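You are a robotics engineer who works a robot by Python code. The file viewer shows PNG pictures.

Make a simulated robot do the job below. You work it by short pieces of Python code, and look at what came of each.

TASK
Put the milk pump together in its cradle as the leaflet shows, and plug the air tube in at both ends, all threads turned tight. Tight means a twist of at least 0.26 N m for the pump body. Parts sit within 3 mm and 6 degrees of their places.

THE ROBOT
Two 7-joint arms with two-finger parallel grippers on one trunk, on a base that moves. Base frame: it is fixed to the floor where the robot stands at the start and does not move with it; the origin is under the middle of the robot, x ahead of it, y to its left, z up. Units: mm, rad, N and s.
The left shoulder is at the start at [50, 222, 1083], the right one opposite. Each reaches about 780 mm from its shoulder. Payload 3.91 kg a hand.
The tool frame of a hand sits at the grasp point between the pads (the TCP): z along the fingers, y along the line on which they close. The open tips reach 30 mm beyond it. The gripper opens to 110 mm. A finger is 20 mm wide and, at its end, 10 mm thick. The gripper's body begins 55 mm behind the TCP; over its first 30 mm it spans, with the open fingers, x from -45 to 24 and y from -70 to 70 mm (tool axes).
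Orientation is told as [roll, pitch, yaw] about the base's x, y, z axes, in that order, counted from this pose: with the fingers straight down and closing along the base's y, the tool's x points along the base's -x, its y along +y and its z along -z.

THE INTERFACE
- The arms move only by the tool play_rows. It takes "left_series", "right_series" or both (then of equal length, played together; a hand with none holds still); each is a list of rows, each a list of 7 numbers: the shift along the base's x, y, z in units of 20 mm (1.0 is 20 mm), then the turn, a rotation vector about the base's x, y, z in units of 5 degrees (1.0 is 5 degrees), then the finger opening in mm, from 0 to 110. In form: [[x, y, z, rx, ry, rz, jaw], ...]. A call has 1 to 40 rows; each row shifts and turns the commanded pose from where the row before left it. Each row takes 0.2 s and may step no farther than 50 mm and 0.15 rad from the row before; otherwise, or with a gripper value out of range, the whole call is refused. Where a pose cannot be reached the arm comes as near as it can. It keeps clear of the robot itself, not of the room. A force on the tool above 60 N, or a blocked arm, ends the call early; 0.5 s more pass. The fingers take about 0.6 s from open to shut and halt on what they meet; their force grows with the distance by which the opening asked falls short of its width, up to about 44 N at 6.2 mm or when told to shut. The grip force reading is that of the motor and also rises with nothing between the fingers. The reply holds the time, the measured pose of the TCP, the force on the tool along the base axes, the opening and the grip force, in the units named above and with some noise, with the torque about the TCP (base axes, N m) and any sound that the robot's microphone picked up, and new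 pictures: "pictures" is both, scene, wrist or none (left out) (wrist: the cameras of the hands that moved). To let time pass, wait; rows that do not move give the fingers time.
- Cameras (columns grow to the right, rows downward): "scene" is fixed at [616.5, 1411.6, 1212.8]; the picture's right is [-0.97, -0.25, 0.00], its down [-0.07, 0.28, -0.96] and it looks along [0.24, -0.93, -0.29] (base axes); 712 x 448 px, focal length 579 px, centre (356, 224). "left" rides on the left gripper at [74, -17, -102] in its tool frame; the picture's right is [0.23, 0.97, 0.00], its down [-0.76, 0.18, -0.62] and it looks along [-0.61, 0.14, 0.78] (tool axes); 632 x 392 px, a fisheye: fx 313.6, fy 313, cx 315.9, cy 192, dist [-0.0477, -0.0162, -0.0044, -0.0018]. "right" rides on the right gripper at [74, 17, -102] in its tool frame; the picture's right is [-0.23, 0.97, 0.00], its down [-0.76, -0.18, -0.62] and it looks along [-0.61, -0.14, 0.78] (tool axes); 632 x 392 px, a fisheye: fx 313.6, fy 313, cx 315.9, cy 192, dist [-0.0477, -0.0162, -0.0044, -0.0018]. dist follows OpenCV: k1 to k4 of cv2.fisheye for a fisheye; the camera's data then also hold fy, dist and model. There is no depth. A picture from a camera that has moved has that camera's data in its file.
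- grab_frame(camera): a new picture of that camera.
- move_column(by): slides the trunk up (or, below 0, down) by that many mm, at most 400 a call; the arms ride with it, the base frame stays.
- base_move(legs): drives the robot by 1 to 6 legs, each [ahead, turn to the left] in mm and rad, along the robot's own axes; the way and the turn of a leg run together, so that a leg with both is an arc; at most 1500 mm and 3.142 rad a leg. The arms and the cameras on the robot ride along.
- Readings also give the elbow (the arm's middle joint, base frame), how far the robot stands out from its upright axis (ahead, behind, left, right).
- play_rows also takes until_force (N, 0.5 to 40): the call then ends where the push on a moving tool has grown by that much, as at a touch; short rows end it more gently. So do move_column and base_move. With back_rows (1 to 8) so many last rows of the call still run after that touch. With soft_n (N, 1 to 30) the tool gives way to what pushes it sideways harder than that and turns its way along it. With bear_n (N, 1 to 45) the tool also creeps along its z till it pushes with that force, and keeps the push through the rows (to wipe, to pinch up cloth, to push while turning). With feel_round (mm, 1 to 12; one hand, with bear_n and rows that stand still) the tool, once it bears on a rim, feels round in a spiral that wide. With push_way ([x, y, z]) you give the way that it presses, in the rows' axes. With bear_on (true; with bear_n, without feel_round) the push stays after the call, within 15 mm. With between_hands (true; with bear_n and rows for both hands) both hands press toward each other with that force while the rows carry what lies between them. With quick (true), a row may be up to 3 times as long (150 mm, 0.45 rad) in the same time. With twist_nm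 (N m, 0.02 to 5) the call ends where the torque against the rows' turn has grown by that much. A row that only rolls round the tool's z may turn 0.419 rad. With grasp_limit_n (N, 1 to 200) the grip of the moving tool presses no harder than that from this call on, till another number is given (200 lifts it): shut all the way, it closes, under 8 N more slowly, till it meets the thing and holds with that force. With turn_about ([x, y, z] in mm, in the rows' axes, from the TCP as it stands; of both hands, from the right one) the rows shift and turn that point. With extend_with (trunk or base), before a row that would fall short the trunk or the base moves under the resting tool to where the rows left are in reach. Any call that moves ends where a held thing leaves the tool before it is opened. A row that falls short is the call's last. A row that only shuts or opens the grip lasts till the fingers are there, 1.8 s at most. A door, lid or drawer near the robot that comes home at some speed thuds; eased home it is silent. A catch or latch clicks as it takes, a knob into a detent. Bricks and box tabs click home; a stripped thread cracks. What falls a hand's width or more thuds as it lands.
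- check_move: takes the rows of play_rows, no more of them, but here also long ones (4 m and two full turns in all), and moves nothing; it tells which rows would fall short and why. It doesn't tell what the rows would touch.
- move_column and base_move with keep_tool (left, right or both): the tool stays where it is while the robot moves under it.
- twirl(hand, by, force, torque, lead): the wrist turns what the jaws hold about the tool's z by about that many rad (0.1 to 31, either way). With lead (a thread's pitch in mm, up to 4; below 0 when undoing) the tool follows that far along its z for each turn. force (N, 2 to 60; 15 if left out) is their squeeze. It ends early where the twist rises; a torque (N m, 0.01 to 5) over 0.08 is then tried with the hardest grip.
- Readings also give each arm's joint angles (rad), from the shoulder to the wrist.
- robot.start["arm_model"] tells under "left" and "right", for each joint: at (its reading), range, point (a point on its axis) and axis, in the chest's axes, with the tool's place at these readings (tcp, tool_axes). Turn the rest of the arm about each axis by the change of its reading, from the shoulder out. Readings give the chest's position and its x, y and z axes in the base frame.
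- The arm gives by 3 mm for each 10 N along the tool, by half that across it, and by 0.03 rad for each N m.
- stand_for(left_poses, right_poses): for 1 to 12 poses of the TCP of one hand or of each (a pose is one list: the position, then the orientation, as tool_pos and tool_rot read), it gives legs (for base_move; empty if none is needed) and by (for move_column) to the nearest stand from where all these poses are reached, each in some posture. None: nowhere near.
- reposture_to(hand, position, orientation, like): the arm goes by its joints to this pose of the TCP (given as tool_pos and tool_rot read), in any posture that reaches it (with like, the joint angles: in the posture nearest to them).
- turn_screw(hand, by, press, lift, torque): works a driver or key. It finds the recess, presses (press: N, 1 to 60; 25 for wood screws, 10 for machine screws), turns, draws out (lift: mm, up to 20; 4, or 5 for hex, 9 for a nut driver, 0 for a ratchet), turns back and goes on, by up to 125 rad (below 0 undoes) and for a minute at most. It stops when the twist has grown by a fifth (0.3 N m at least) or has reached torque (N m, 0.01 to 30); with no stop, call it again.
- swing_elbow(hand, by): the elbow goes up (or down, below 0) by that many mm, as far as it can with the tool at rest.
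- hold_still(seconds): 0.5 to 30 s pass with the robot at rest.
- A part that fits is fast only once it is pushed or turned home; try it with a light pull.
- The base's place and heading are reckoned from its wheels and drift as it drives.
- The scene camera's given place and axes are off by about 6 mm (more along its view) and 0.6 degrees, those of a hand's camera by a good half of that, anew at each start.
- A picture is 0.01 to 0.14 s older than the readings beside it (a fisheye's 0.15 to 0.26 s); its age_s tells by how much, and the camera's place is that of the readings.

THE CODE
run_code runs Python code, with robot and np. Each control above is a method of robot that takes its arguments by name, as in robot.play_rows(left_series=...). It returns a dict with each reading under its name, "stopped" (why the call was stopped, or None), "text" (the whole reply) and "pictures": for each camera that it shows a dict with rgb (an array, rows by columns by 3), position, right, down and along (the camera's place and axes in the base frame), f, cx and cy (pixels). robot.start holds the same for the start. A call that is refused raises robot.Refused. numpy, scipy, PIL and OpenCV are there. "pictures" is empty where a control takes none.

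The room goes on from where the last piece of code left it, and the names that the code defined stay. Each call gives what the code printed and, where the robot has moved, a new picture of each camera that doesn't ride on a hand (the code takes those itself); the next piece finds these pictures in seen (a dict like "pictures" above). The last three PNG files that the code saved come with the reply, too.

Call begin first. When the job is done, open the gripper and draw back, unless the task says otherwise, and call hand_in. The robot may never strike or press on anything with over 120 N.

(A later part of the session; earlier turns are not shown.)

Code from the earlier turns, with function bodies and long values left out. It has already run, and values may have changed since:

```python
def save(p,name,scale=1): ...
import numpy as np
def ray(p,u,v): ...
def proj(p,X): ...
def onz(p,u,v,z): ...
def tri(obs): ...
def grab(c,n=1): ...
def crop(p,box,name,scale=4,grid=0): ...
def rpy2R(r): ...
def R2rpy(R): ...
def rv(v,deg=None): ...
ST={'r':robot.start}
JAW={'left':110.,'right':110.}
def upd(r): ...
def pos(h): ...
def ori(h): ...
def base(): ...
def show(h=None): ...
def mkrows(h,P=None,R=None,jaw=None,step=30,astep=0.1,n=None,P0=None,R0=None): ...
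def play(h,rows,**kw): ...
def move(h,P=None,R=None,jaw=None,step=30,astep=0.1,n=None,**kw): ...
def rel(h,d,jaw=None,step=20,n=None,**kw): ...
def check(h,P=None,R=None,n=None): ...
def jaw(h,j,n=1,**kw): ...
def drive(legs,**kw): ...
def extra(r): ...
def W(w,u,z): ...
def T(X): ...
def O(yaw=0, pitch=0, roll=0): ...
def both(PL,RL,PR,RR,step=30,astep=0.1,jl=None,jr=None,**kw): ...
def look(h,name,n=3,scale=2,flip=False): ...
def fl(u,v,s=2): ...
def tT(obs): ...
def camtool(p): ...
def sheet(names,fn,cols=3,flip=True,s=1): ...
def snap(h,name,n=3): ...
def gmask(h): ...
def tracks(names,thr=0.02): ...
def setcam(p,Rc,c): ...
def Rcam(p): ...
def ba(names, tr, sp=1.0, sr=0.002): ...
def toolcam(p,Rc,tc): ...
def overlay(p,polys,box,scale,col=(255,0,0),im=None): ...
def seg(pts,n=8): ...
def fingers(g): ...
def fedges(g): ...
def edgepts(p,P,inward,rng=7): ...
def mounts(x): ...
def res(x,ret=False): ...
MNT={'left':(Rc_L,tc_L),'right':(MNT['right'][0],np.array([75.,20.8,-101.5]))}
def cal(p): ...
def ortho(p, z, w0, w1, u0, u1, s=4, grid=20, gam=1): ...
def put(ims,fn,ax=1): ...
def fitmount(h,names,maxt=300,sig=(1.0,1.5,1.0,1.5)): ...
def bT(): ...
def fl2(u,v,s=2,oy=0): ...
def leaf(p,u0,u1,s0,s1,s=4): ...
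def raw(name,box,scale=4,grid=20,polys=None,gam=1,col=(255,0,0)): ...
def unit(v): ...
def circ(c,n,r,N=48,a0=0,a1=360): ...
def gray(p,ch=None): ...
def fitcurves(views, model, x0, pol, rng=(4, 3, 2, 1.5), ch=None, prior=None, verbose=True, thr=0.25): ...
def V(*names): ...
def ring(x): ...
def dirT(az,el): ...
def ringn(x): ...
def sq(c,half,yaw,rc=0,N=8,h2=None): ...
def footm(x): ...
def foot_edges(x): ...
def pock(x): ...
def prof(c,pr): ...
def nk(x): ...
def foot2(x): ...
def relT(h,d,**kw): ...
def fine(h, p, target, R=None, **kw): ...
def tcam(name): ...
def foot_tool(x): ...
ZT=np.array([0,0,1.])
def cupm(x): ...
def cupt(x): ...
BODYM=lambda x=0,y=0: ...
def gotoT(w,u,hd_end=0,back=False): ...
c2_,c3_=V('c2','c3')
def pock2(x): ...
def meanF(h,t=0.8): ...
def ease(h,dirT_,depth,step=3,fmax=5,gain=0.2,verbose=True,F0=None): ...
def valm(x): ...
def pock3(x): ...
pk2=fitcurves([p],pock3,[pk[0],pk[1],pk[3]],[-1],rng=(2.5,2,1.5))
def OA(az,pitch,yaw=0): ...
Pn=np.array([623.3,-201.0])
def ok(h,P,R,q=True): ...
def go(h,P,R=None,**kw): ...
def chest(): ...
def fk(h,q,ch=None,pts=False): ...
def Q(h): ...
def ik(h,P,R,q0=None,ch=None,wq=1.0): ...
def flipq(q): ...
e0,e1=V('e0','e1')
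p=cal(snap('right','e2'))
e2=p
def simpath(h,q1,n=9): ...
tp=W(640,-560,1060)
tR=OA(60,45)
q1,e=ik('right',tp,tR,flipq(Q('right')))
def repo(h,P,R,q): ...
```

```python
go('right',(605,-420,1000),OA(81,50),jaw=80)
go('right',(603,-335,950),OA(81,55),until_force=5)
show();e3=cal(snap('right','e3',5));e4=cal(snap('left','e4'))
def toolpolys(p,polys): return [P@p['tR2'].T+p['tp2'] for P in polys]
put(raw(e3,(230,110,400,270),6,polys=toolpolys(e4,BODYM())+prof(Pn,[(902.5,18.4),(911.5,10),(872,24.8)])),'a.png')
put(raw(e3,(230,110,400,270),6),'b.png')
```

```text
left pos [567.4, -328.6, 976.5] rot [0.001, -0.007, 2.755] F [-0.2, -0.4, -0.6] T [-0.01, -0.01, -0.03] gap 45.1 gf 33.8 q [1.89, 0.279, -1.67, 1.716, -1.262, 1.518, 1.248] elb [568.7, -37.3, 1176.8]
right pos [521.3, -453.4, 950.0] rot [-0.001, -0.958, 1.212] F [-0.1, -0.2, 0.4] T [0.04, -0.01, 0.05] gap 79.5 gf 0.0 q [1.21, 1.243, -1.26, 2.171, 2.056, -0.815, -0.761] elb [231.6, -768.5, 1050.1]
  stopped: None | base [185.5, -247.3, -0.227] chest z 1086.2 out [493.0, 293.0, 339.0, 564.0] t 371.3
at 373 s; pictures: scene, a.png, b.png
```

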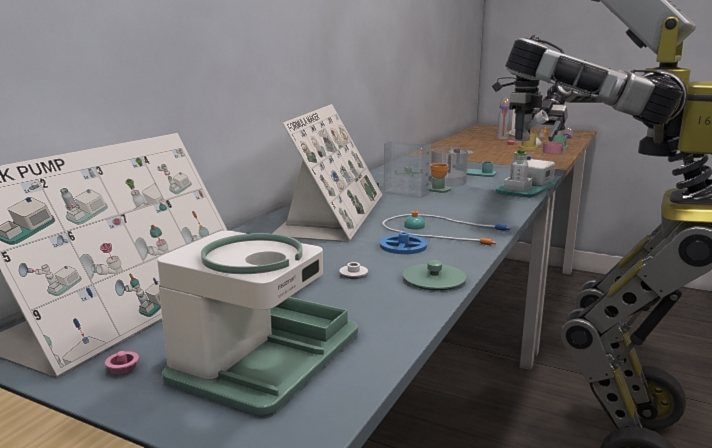

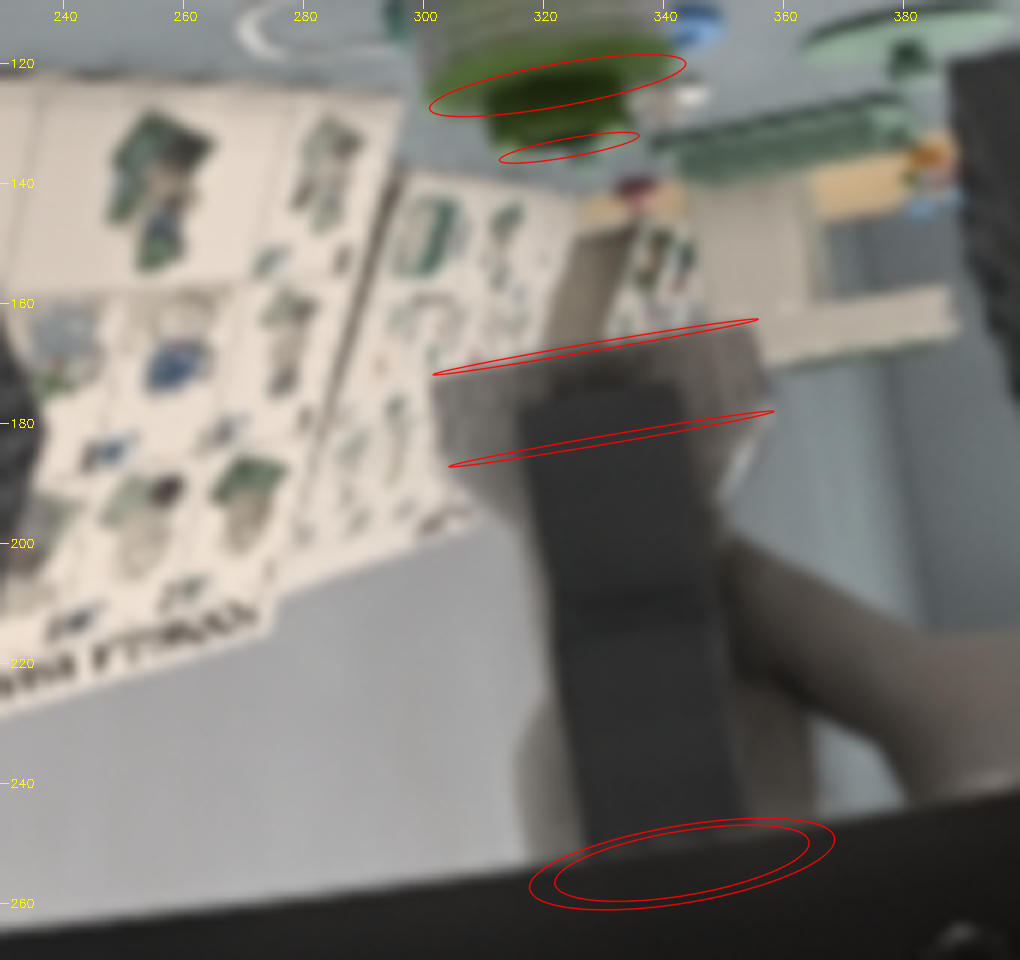

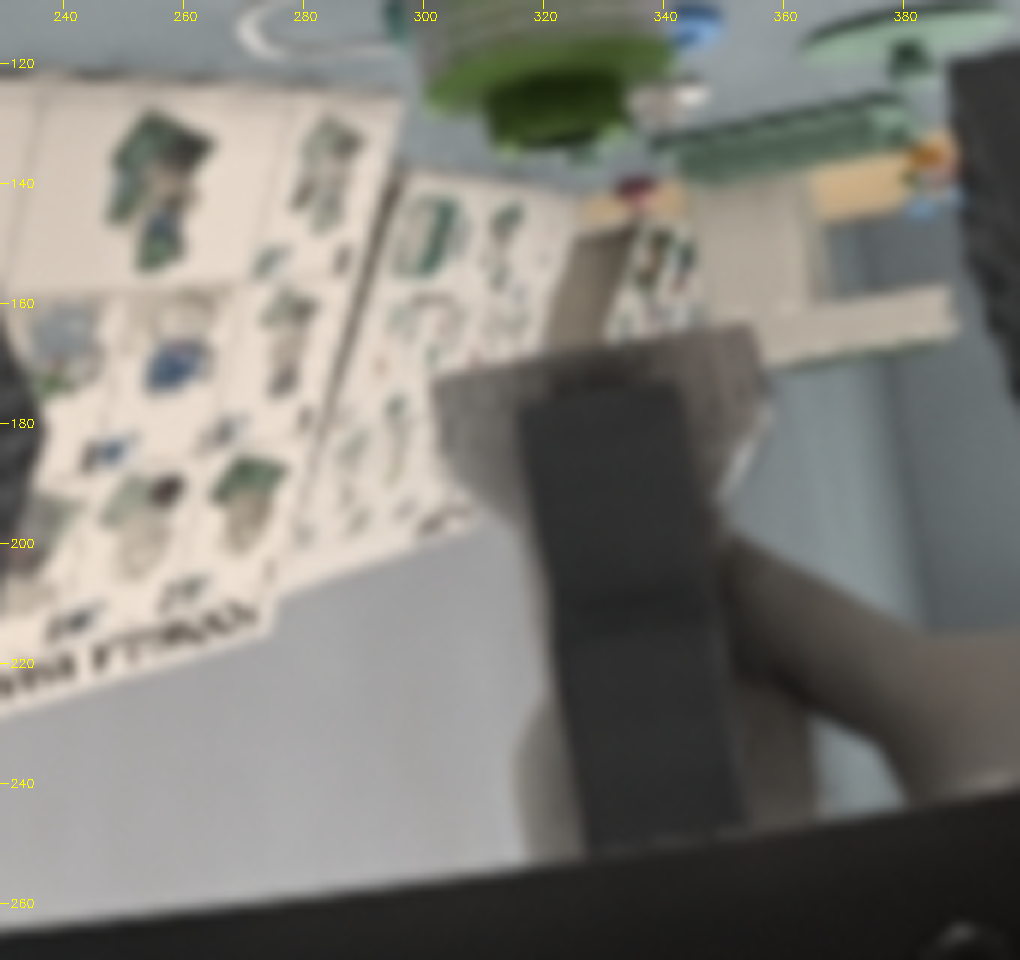

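```python
go('right',(604.3,-321.1,905),OA(81,50),jaw=54,until_force=5)
r=relT('right',(0,0,-25),step=1.5,until_force=3);print(T(pos('right')),meanF('right'))
for i in range(8):
    F=meanF('right',0.5)
    if F[2]>11: break
    relT('right',(0,0,-0.7))
print(T(pos('right')),meanF('right'))
go('left',(Pn[0]+0.5,Pn[1],975),O(215,0));go('left',(Pn[0]+0.5,Pn[1],975),O(261,0));show('left')
go('left',(Pn[0]+0.5,Pn[1],952),O(261,0),step=5,until_force=3)
e5=cal(snap('right','e5',5));e6=cal(snap('left','e6'));print(T(e6['tp2']))
BODYM=lambda x=0,y=0:[circ([x,y,z],ZT,r) for z,r in [(-38.8,22.2),(-38.8,18.5),(35.8,23),(23,23)]]
put(raw(e5,(250,130,390,270),7,polys=toolpolys(e6,BODYM())+prof(Pn,[(902.5,18.4),(911.5,10),(872,24.8)])),'a.png')
put(raw(e6,(240,20,400,200),5,polys=toolpolys(e6,BODYM())+prof(Pn,[(902.5,18.4),(872,24.8)])+pock2([*pk2[:2],826,pk2[2]])),'b.png')
```

```text
STOP: stopped in row 17 (right hand): the force on the tool changed by as much as was asked; the commanded pose now lies on the row's line, as far along as the tool got
[ 605.67 -320.28  882.7 ] [0.17 0.23 1.02]
[ 605.42 -320.54  882.8 ] [-0.13 -0.11 12.7 ]
left pos [568.2, -325.2, 977.3] rot [0.0, -0.002, -1.937] F [-0.8, 0.4, 0.3] T [-0.01, -0.02, 0.01] gap 45.1 gf 33.9 q [2.019, 0.269, -1.812, 1.723, -1.157, 1.4, 2.793] elb [556.6, -41.5, 1208.1]
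  stopped: None | base [185.5, -247.3, -0.229] chest z 1083.9 out [449.0, 293.0, 340.0, 551.0] t 392.3
[ 623.79 -201.41  951.8 ]
at 395 s; pictures: scene, a.png, b.png
```

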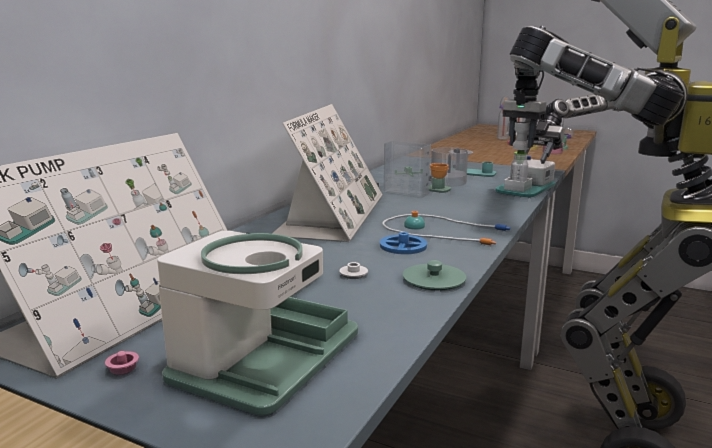

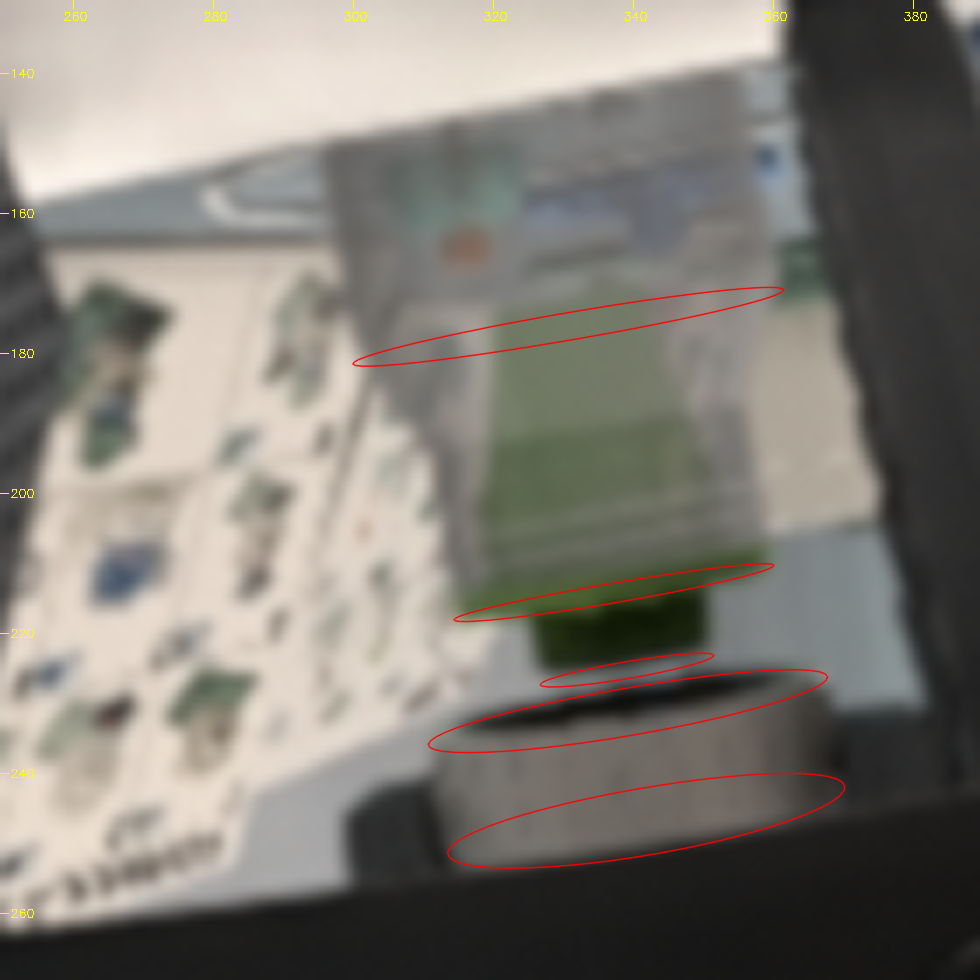

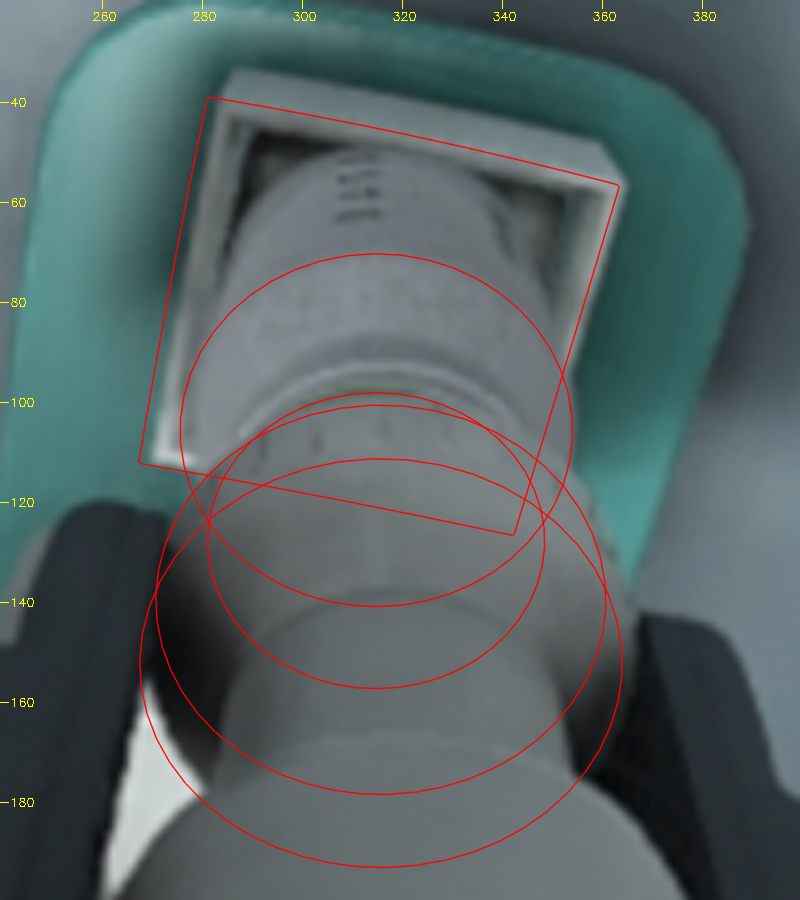

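```python
relT('left',(-0.6,0,-6),step=2,until_force=3)
ease('left',(0,0,-1),24,1.5,3)
print('right F',meanF('right'))
e5=cal(snap('right','e7',5));e6=cal(snap('left','e8'));print(T(e6['tp2']))
put(raw(e5,(250,130,390,270),7,polys=toolpolys(e6,BODYM())),'a.png')
```

```text
1.5 [ 623.14 -201.73  943.9 ] F [-0.25  0.16 -0.38] Tq [ 0.    0.03 -0.02] []
3.0 [ 623.61 -201.53  943.2 ] F [-0.08 -0.03 -0.33] Tq [ 0.02 -0.03 -0.03] []
4.5 [ 623.02 -201.65  940.2 ] F [ 0.5  -0.07 -0.15] Tq [-0.01 -0.    0.03] []
6.0 [ 623.02 -199.71  939.5 ] F [ 0.11  0.06 -0.56] Tq [-0.03  0.    0.05] []
7.5 [ 623.53 -201.65  937.4 ] F [ 0.24 -0.22 -0.53] Tq [-0.04 -0.02 -0.01] []
9.0 [ 623.48 -200.43  935.3 ] F [ 0.29  0.26 -0.2 ] Tq [-0.02 -0.01  0.  ] []
10.5 [ 624.18 -201.31  934.1 ] F [ 0.11 -0.2  -0.14] Tq [-0.01 -0.01 -0.02] []
12.0 [ 622.77 -201.91  932.9 ] F [-0.18 -0.34 -0.04] Tq [ 0.03  0.03 -0.02] []
13.5 [ 622.24 -200.39  930.9 ] F [-0.17  0.26 -0.38] Tq [-0.    0.01  0.  ] []
15.0 [ 623.53 -203.08  928.5 ] F [0.12 0.76 3.8 ] Tq [ 0.08 -0.01 -0.01] []
right F [ 0.24 -0.26 12.32]
[ 623.27 -203.02  928.17]
at 413 s; pictures: scene, a.png
```

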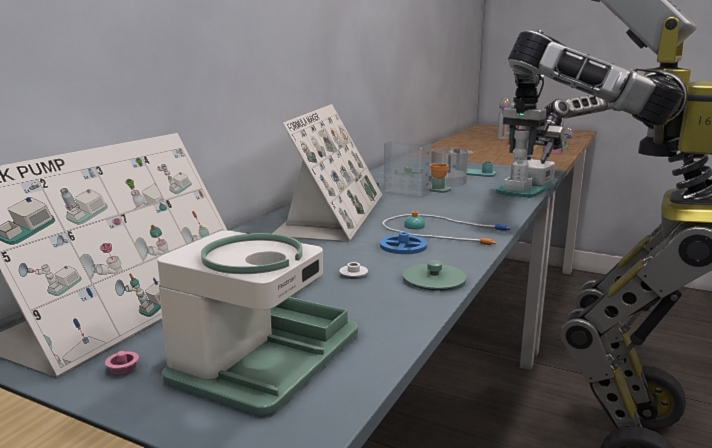

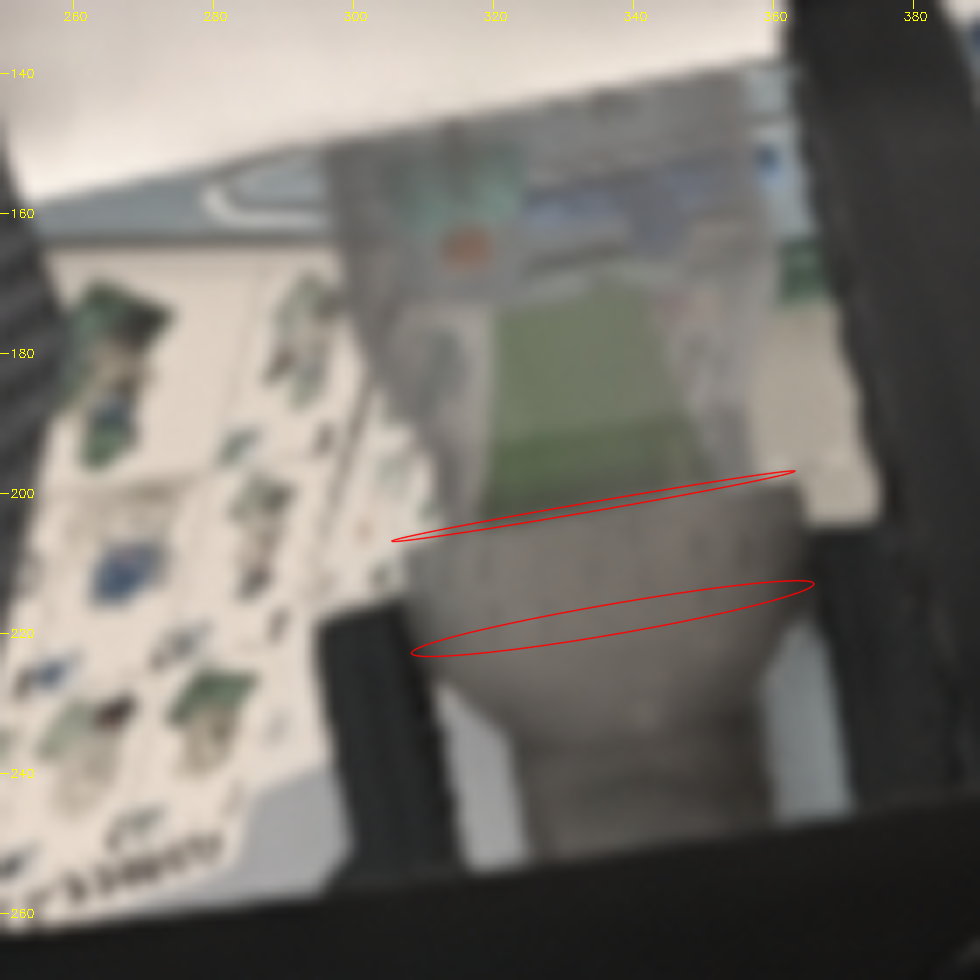

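```python
def yawT(h):
    x=T(ori(h)[:,0]);return (np.degrees(np.arctan2(-x[1],-x[0])))%360
def meanFT(h,n=3):
    Fs=[];Ts=[]
    for _ in range(n):
        Fs.append(meanF(h,0.5));Ts.append(T(ST['r'][h+'_wrist_torque']))
    return np.mean(Fs,0),np.mean(Ts,0)
ZC=[0.];TURN=[0.]
def screw(h,deg,seg=30,push=4,pitch=0,twist=0.12,nrow=6):
    F,Tq=meanFT(h,1);done=0
    while done<abs(deg)-1e-6:
        a=min(seg,abs(deg)-done)*np.sign(deg)
        lat=np.r_[F[:2],0]*0.15*(np.linalg.norm(F[:2])>0.8)
        dz=np.clip((F[2]-push)*0.3,-1.2,1.2)-pitch*a/360
        d=W(*(lat+[0,0,dz]));y0=yawT(h)
        rows=[[*(d/nrow/20),0,0,-a/5/nrow,JAW[h]] for _ in range(nrow)]
        r=play(h,[list(map(float,x)) for x in rows],twist_nm=twist);done+=abs(a);ZC[0]+=dz
        F,Tq=meanFT(h,2);TURN[0]+=((y0-yawT(h)+180)%360-180)
        print('turned %.0f yaw %.1f zc %.2f'%(TURN[0],yawT(h),ZC[0]),T(pos(h)),'F',F,'Tq',Tq,'j7',Q(h)[6],'gap',ST['r'][h+'_finger_gap']);extra(r)
        if r['stopped']: return r
screw('left',150)
print('right F',meanF('right'))
e5=cal(snap('right','e9',3));e6=cal(snap('left','e10'))
put([raw(e5,(250,130,390,270),5),raw(tcam('e10'),(220,30,420,263),3,polys=BODYM())[:699]] if 0 else raw(e5,(250,130,390,270),5),'a.png')
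put(raw(tcam('e10'),(220,30,420,263),3,polys=BODYM()),'b.png')
```

```text
turned 30 yaw 231.2 zc -0.06 [ 623.55 -202.67  928.2 ] F [-0.6  -1.16  1.88] Tq [-0.07  0.06  0.02] j7 2.316 gap 45.1
turned 60 yaw 201.2 zc -0.70 [ 623.81 -202.92  928.2 ] F [-1.41  0.47  2.28] Tq [0.07 0.11 0.03] j7 1.801 gap 45.1
turned 90 yaw 171.1 zc -1.21 [ 623.46 -202.28  929.1 ] F [-1.6   0.99  2.2 ] Tq [0.06 0.12 0.02] j7 1.285 gap 45.1
turned 120 yaw 140.8 zc -1.75 [ 623.42 -202.08  928.8 ] F [-1.02  1.51  4.06] Tq [0.03 0.03 0.05] j7 0.768 gap 45.1
turned 150 yaw 111.2 zc -1.74 [ 623.54 -200.73  927.9 ] F [-0.7   2.39  4.32] Tq [ 0.11 -0.02  0.03] j7 0.251 gap 45.1
right F [ 0.31  0.05 11.93]
at 428 s; pictures: scene, a.png, b.png
```

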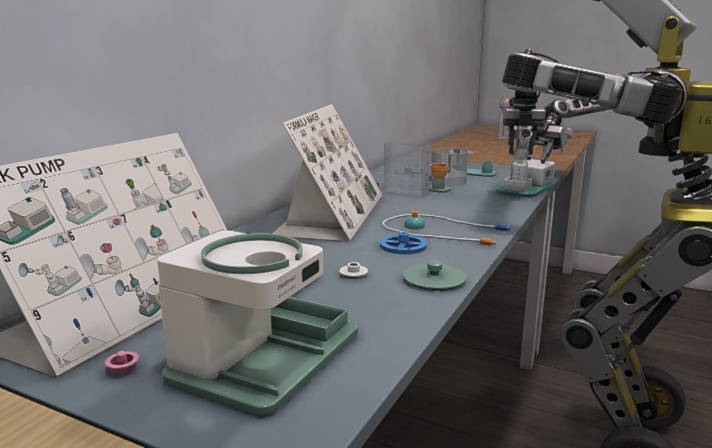

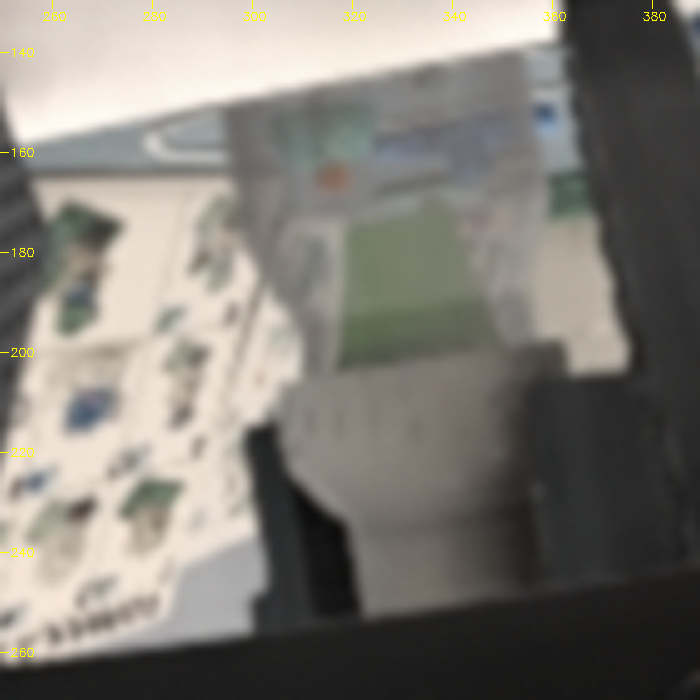

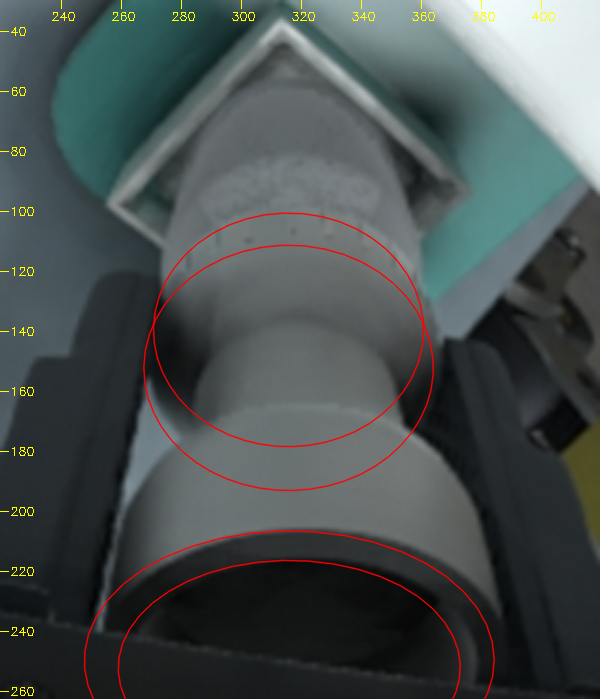

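```python
relT('left',(-0.2,0.5,0))
screw('left',170,seg=28.4)
print('right F',meanF('right'))
e11=cal(snap('right','e11',3));snap('left','e12')
put([raw(k,(280,160,380,240),6) for k in('e7','e11')],'a.png')
put(raw(tcam('e12'),(220,30,420,263),3,polys=BODYM()),'b.png')
```

```text
turned 178 yaw 82.7 zc -1.72 [ 622.32 -200.27  928.8 ] F [0.98 0.84 4.46] Tq [0.01 0.   0.04] j7 -0.236 gap 45.1
turned 207 yaw 54.1 zc -1.59 [ 622.77 -200.48  928.7 ] F [1.92 0.46 1.79] Tq [ 0.03 -0.16 -0.01] j7 -0.73 gap 45.1
turned 235 yaw 25.6 zc -2.25 [ 622.6  -200.62  928.4 ] F [1.81 0.24 3.67] Tq [-0.02 -0.06  0.04] j7 -1.225 gap 45.1
turned 264 yaw 357.3 zc -2.35 [ 624.73 -201.5   926.8 ] F [1.99 0.22 4.12] Tq [ 0.11 -0.11  0.04] j7 -1.717 gap 45.1
turned 292 yaw 329.2 zc -2.31 [ 623.48 -200.43  927.  ] F [ 0.93 -0.4   2.17] Tq [ 0.02 -0.08  0.01] j7 -2.203 gap 45.1
turned 320 yaw 301.1 zc -2.86 [ 623.6  -201.02  926.9 ] F [ 0.84 -0.56  4.08] Tq [ 0.04 -0.03  0.05] j7 -2.695 gap 45.1
right F [ 0.06 -0.39 12.26]
at 447 s; pictures: scene, a.png, b.png
```

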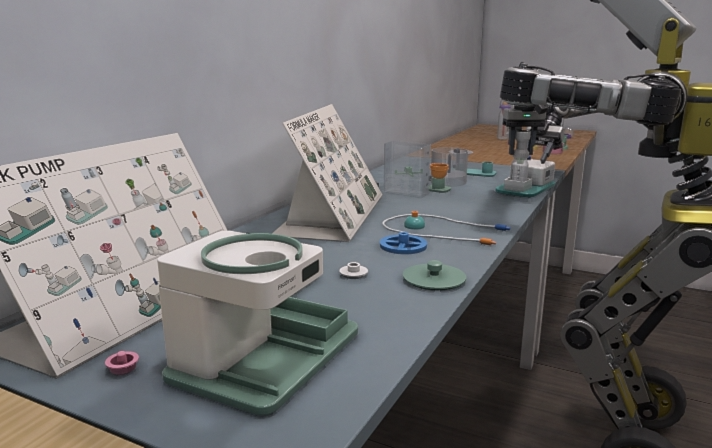

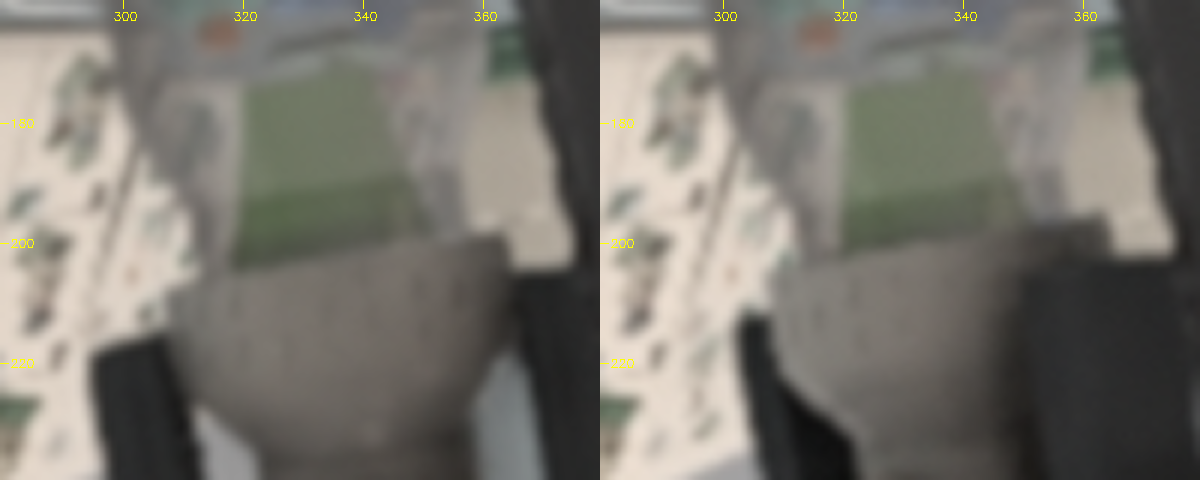

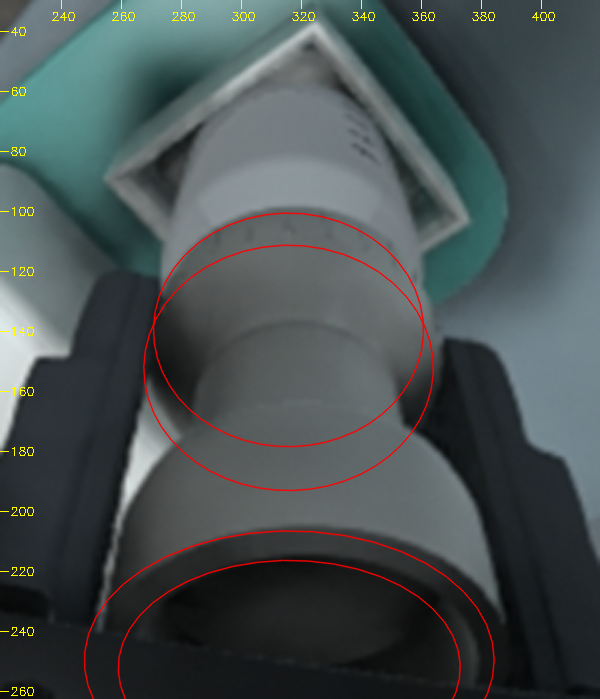

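```python
def yawrows(h,deg,step=18):
    n=int(np.ceil(abs(deg)/step));return [[0,0,0,0,0,deg/n/5,JAW[h]]]*n
def regrip(back,lift=100):
    h='left'
    F=meanF(h);relT(h,(0,0,F[2]*0.3));ZC[0]+=F[2]*0.3
    jaw(h,60,4)
    relT(h,(0,0,lift),step=15,until_force=5)
    if ST['r']['stopped']: raise RuntimeError('stop')
    rows=yawrows(h,back);t=robot.check_move(left_series=rows)['text'];assert 'every row' in t,t
    play(h,rows)
    relT(h,(0,0,-lift+40),step=15,until_force=4)
    if ST['r']['stopped']: raise RuntimeError('stop')
    relT(h,(0,0,-40),step=6,until_force=4)
    if ST['r']['stopped']: raise RuntimeError('stop')
    print(T(pos(h)),yawT(h),meanF(h),Q(h))
regrip(180)
snap('left','e13');snap('right','e14')
put([raw(tcam('e13'),(200,30,440,270),3,polys=BODYM()),raw('e14',(270,150,390,270),6)],'a.png')
```

```text
[ 622.19 -201.12  927.4 ] 120.77950321357754 [ 0.19  0.13 -0.24] [ 1.97  0.24 -1.91  1.75 -1.22  1.29  0.37]
at 463 s; pictures: scene, a.png
```

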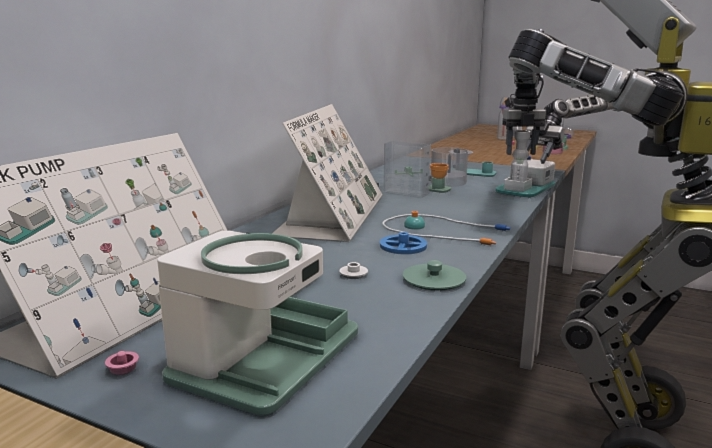

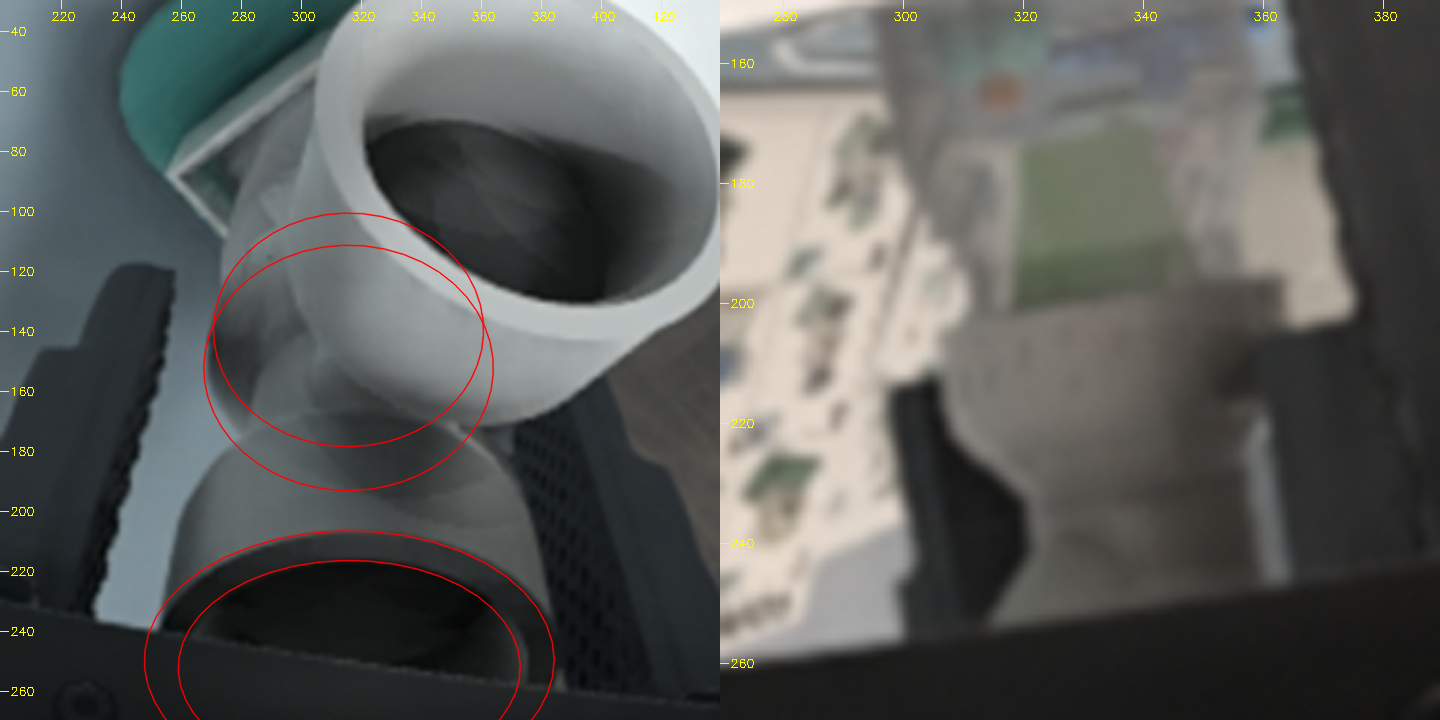

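```python
jaw('left',51,2);jaw('left',0,1,grasp_limit_n=35);jaw('left',0,3);print(meanFT('left'),ST['r']['left_finger_gap'])
r=screw('left',180,seg=30,push=3,pitch=3)
print('right F',meanF('right'))
snap('left','e15');snap('right','e16')
put([raw(tcam('e15'),(200,30,440,270),3,polys=BODYM()),raw('e16',(270,150,390,270),6)],'a.png')
```

```text
(array([0.08, 0.91, 0.27]), array([ 0.11, -0.01,  0.02])) 45.0
turned 350 yaw 90.9 zc -2.81 [ 623.54 -202.16  927.1 ] F [1.68 2.21 4.45] Tq [ 0.09 -0.11  0.02] j7 -0.134 gap 45.0
turned 380 yaw 61.0 zc -2.63 [ 622.68 -201.01  927.7 ] F [ 0.94 -0.18  2.06] Tq [-0.02 -0.03  0.01] j7 -0.646 gap 45.0
turned 410 yaw 30.8 zc -3.16 [ 623.25 -200.79  926.9 ] F [1.04 0.01 3.4 ] Tq [-0.09 -0.03  0.06] j7 -1.168 gap 45.0
turned 440 yaw 0.9 zc -3.29 [ 623.03 -200.73  926.7 ] F [ 1.3  -0.92  1.94] Tq [-0.16 -0.08  0.01] j7 -1.674 gap 45.0
turned 470 yaw 331.0 zc -3.86 [ 622.96 -200.85  926.4 ] F [ 1.06 -0.35  5.96] Tq [0.06 0.04 0.04] j7 -2.192 gap 45.0
turned 500 yaw 300.9 zc -3.22 [ 624.41 -200.95  926.1 ] F [ 0.67 -0.58  3.9 ] Tq [0.05 0.02 0.06] j7 -2.707 gap 45.0
right F [-0.01 -0.18 12.12]
at 485 s; pictures: scene, a.png
```

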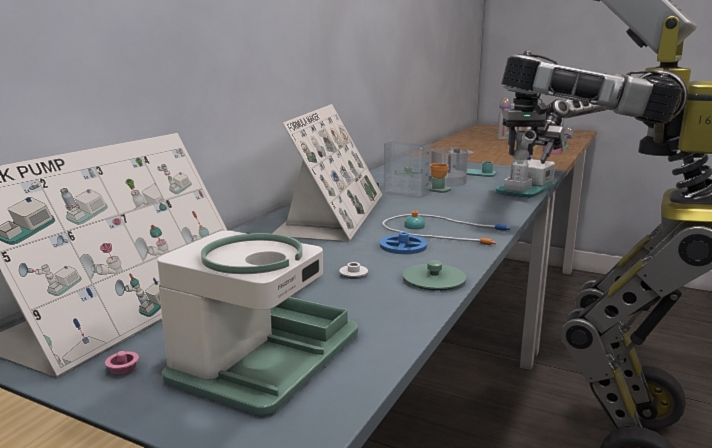

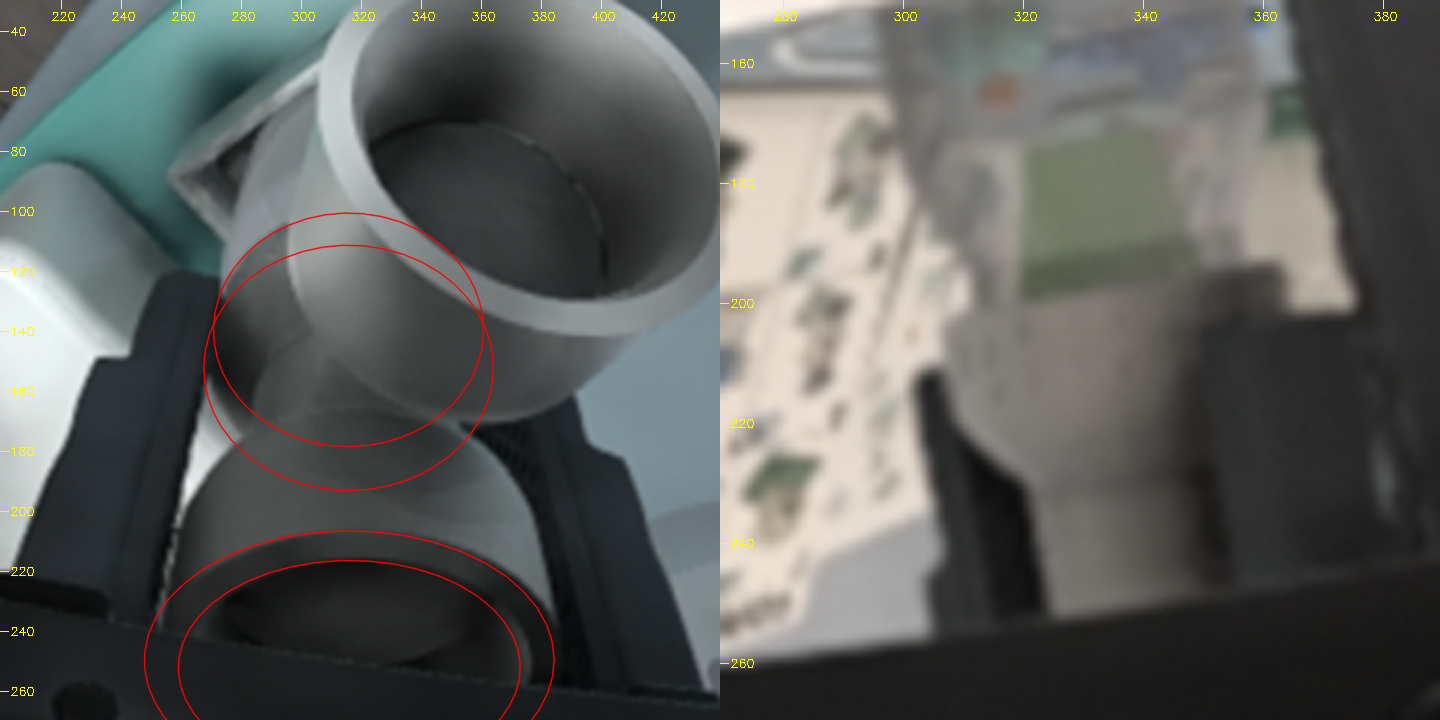

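```python
regrip(180)
jaw('left',51,2);jaw('left',0,1,grasp_limit_n=35);jaw('left',0,3);print(meanFT('left'),ST['r']['left_finger_gap'])
r=screw('left',180,seg=15,push=3,pitch=3,twist=0.1)
print('right F',meanF('right'))
snap('left','e17');snap('right','e18')
put([raw(tcam('e17'),(200,30,440,270),3,polys=BODYM()),raw('e18',(270,150,390,270),6)],'a.png')
```

```text
[ 623.91 -200.55  925.7 ] 121.12327789065603 [0.19 0.15 0.14] [ 2.13  0.16 -2.1   1.75 -1.04  1.12  0.29]
(array([ 0.17, -0.11, -0.1 ]), array([-0.03, -0.05,  0.  ])) 45.0
turned 515 yaw 106.2 zc -3.04 [ 624.24 -200.17  925.9 ] F [-0.75 -1.2   2.3 ] Tq [-0.09  0.06  0.04] j7 0.049 gap 45.0
turned 530 yaw 91.0 zc -3.37 [ 623.93 -200.64  925.8 ] F [ 0.9  -0.05  2.55] Tq [-0.   -0.05  0.06] j7 -0.192 gap 45.0
STOP: stopped in row 4 (left hand): the torque grew by the amount asked; the commanded pose is now the measured one
turned 536 yaw 85.0 zc -3.63 [ 623.97 -200.33  925.8 ] F [-0.05  0.02  0.08] Tq [ 0.02 -0.   -0.01] j7 -0.298 gap 45.0
right F [-0.01  0.17  0.05]
at 515 s; pictures: scene, a.png
```

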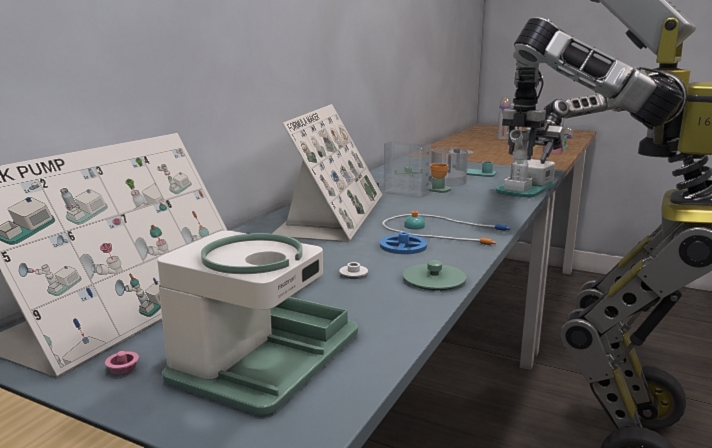

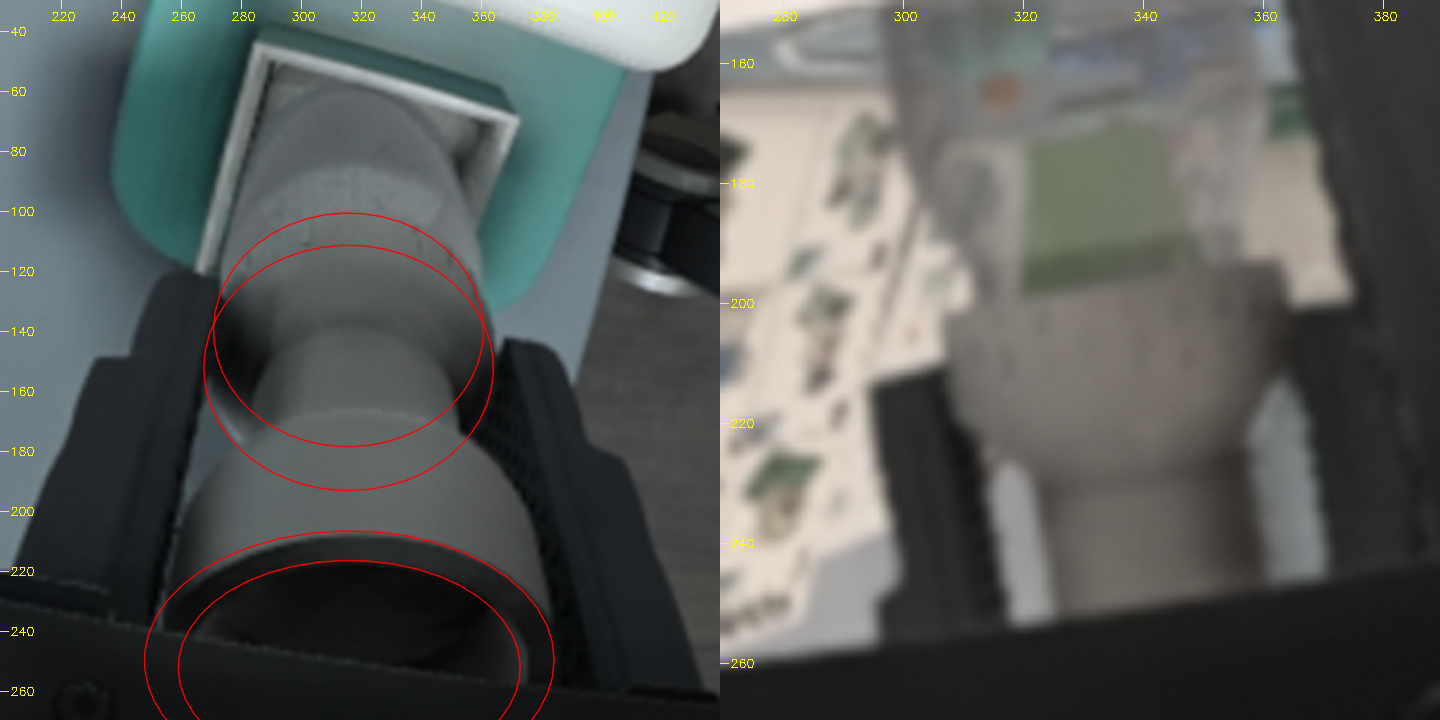

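```python
for i in range(12):
    F=meanF('right',0.5)
    if F[2]>13: break
    relT('right',(0,0,-0.8))
print('right',meanF('right'))
relT('left',(0,0,-0.6))
def tq(h,n=6):
    return np.mean([T(upd(robot.hold_still(seconds=0.5))[h+'_wrist_torque']) for _ in range(n)],0)
for i in range(14):
    r=play('left',[[0,0,0,0,0,-0.5/5,0.]]*2);extra(r)
    t=tq('left',4);print(round(yawT('left'),1),'Tq',t,'F',T(ST['r']['left_mean force']),'R',T(ST['r']['right_mean force']))
    if t[2]>0.31: break
```

```text
right [ 0.52  0.12 12.82]
84.2 Tq [-0.01 -0.05  0.06] F [ 0.79 -0.97  2.61] R [ 0.07  0.01 12.76]
83.3 Tq [-0.06  0.09  0.08] F [-0.32 -1.54  2.21] R [-0.1   0.05 12.55]
82.2 Tq [-0.07  0.07  0.08] F [-0.84 -1.38  1.7 ] R [-0.01 -0.35 12.55]
81.2 Tq [-0.   -0.06  0.08] F [ 0.79 -0.69  1.91] R [-0.27 -0.14 12.92]
80.2 Tq [-0.06  0.09  0.1 ] F [-0.57 -1.82  2.14] R [-0.01 -0.27 13.  ]
79.1 Tq [-0.07  0.03  0.1 ] F [-1.47 -0.82  2.  ] R [ 0.29  0.02 12.75]
78.2 Tq [ 0.01 -0.05  0.12] F [ 0.74 -0.75  2.19] R [ 0.21 -0.61 12.55]
77.2 Tq [-0.04  0.08  0.11] F [-0.36 -1.59  2.  ] R [ 0.28 -0.15 12.77]
76.4 Tq [ 0.01 -0.07  0.12] F [ 0.92 -0.91  2.38] R [-0.5  -0.18 12.36]
75.1 Tq [ 0.03 -0.05  0.13] F [ 1.04 -0.63  2.12] R [-0.24 -0.22 13.07]
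74.3 Tq [0.12 0.   0.11] F [0.5  0.52 1.92] R [-0.11 -0.22 12.52]
73.3 Tq [-0.01 -0.04  0.11] F [ 1.31 -0.16  2.52] R [-0.25  0.16 12.99]
72.2 Tq [ 0.11 -0.02  0.13] F [-0.05  1.55  1.86] R [ 0.61 -0.26 12.15]
71.4 Tq [-0.01 -0.03  0.13] F [ 1.08 -0.29  2.23] R [-0.21 -0.13 12.45]
at 560 s; pictures: scene
```

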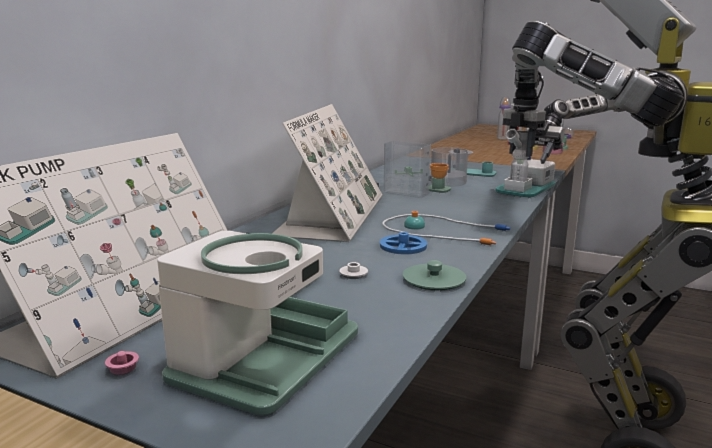

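```python
snap('left','e19');snap('right','e20')
put([raw(tcam(k),(250,30,390,190),5,gam=0.8) for k in ('e17','e19')],'a.png')
put([raw(k,(240,120,390,270),5) for k in ('e18','e20')],'b.png')
```

```text
at 562 s; pictures: scene, a.png, b.png
```

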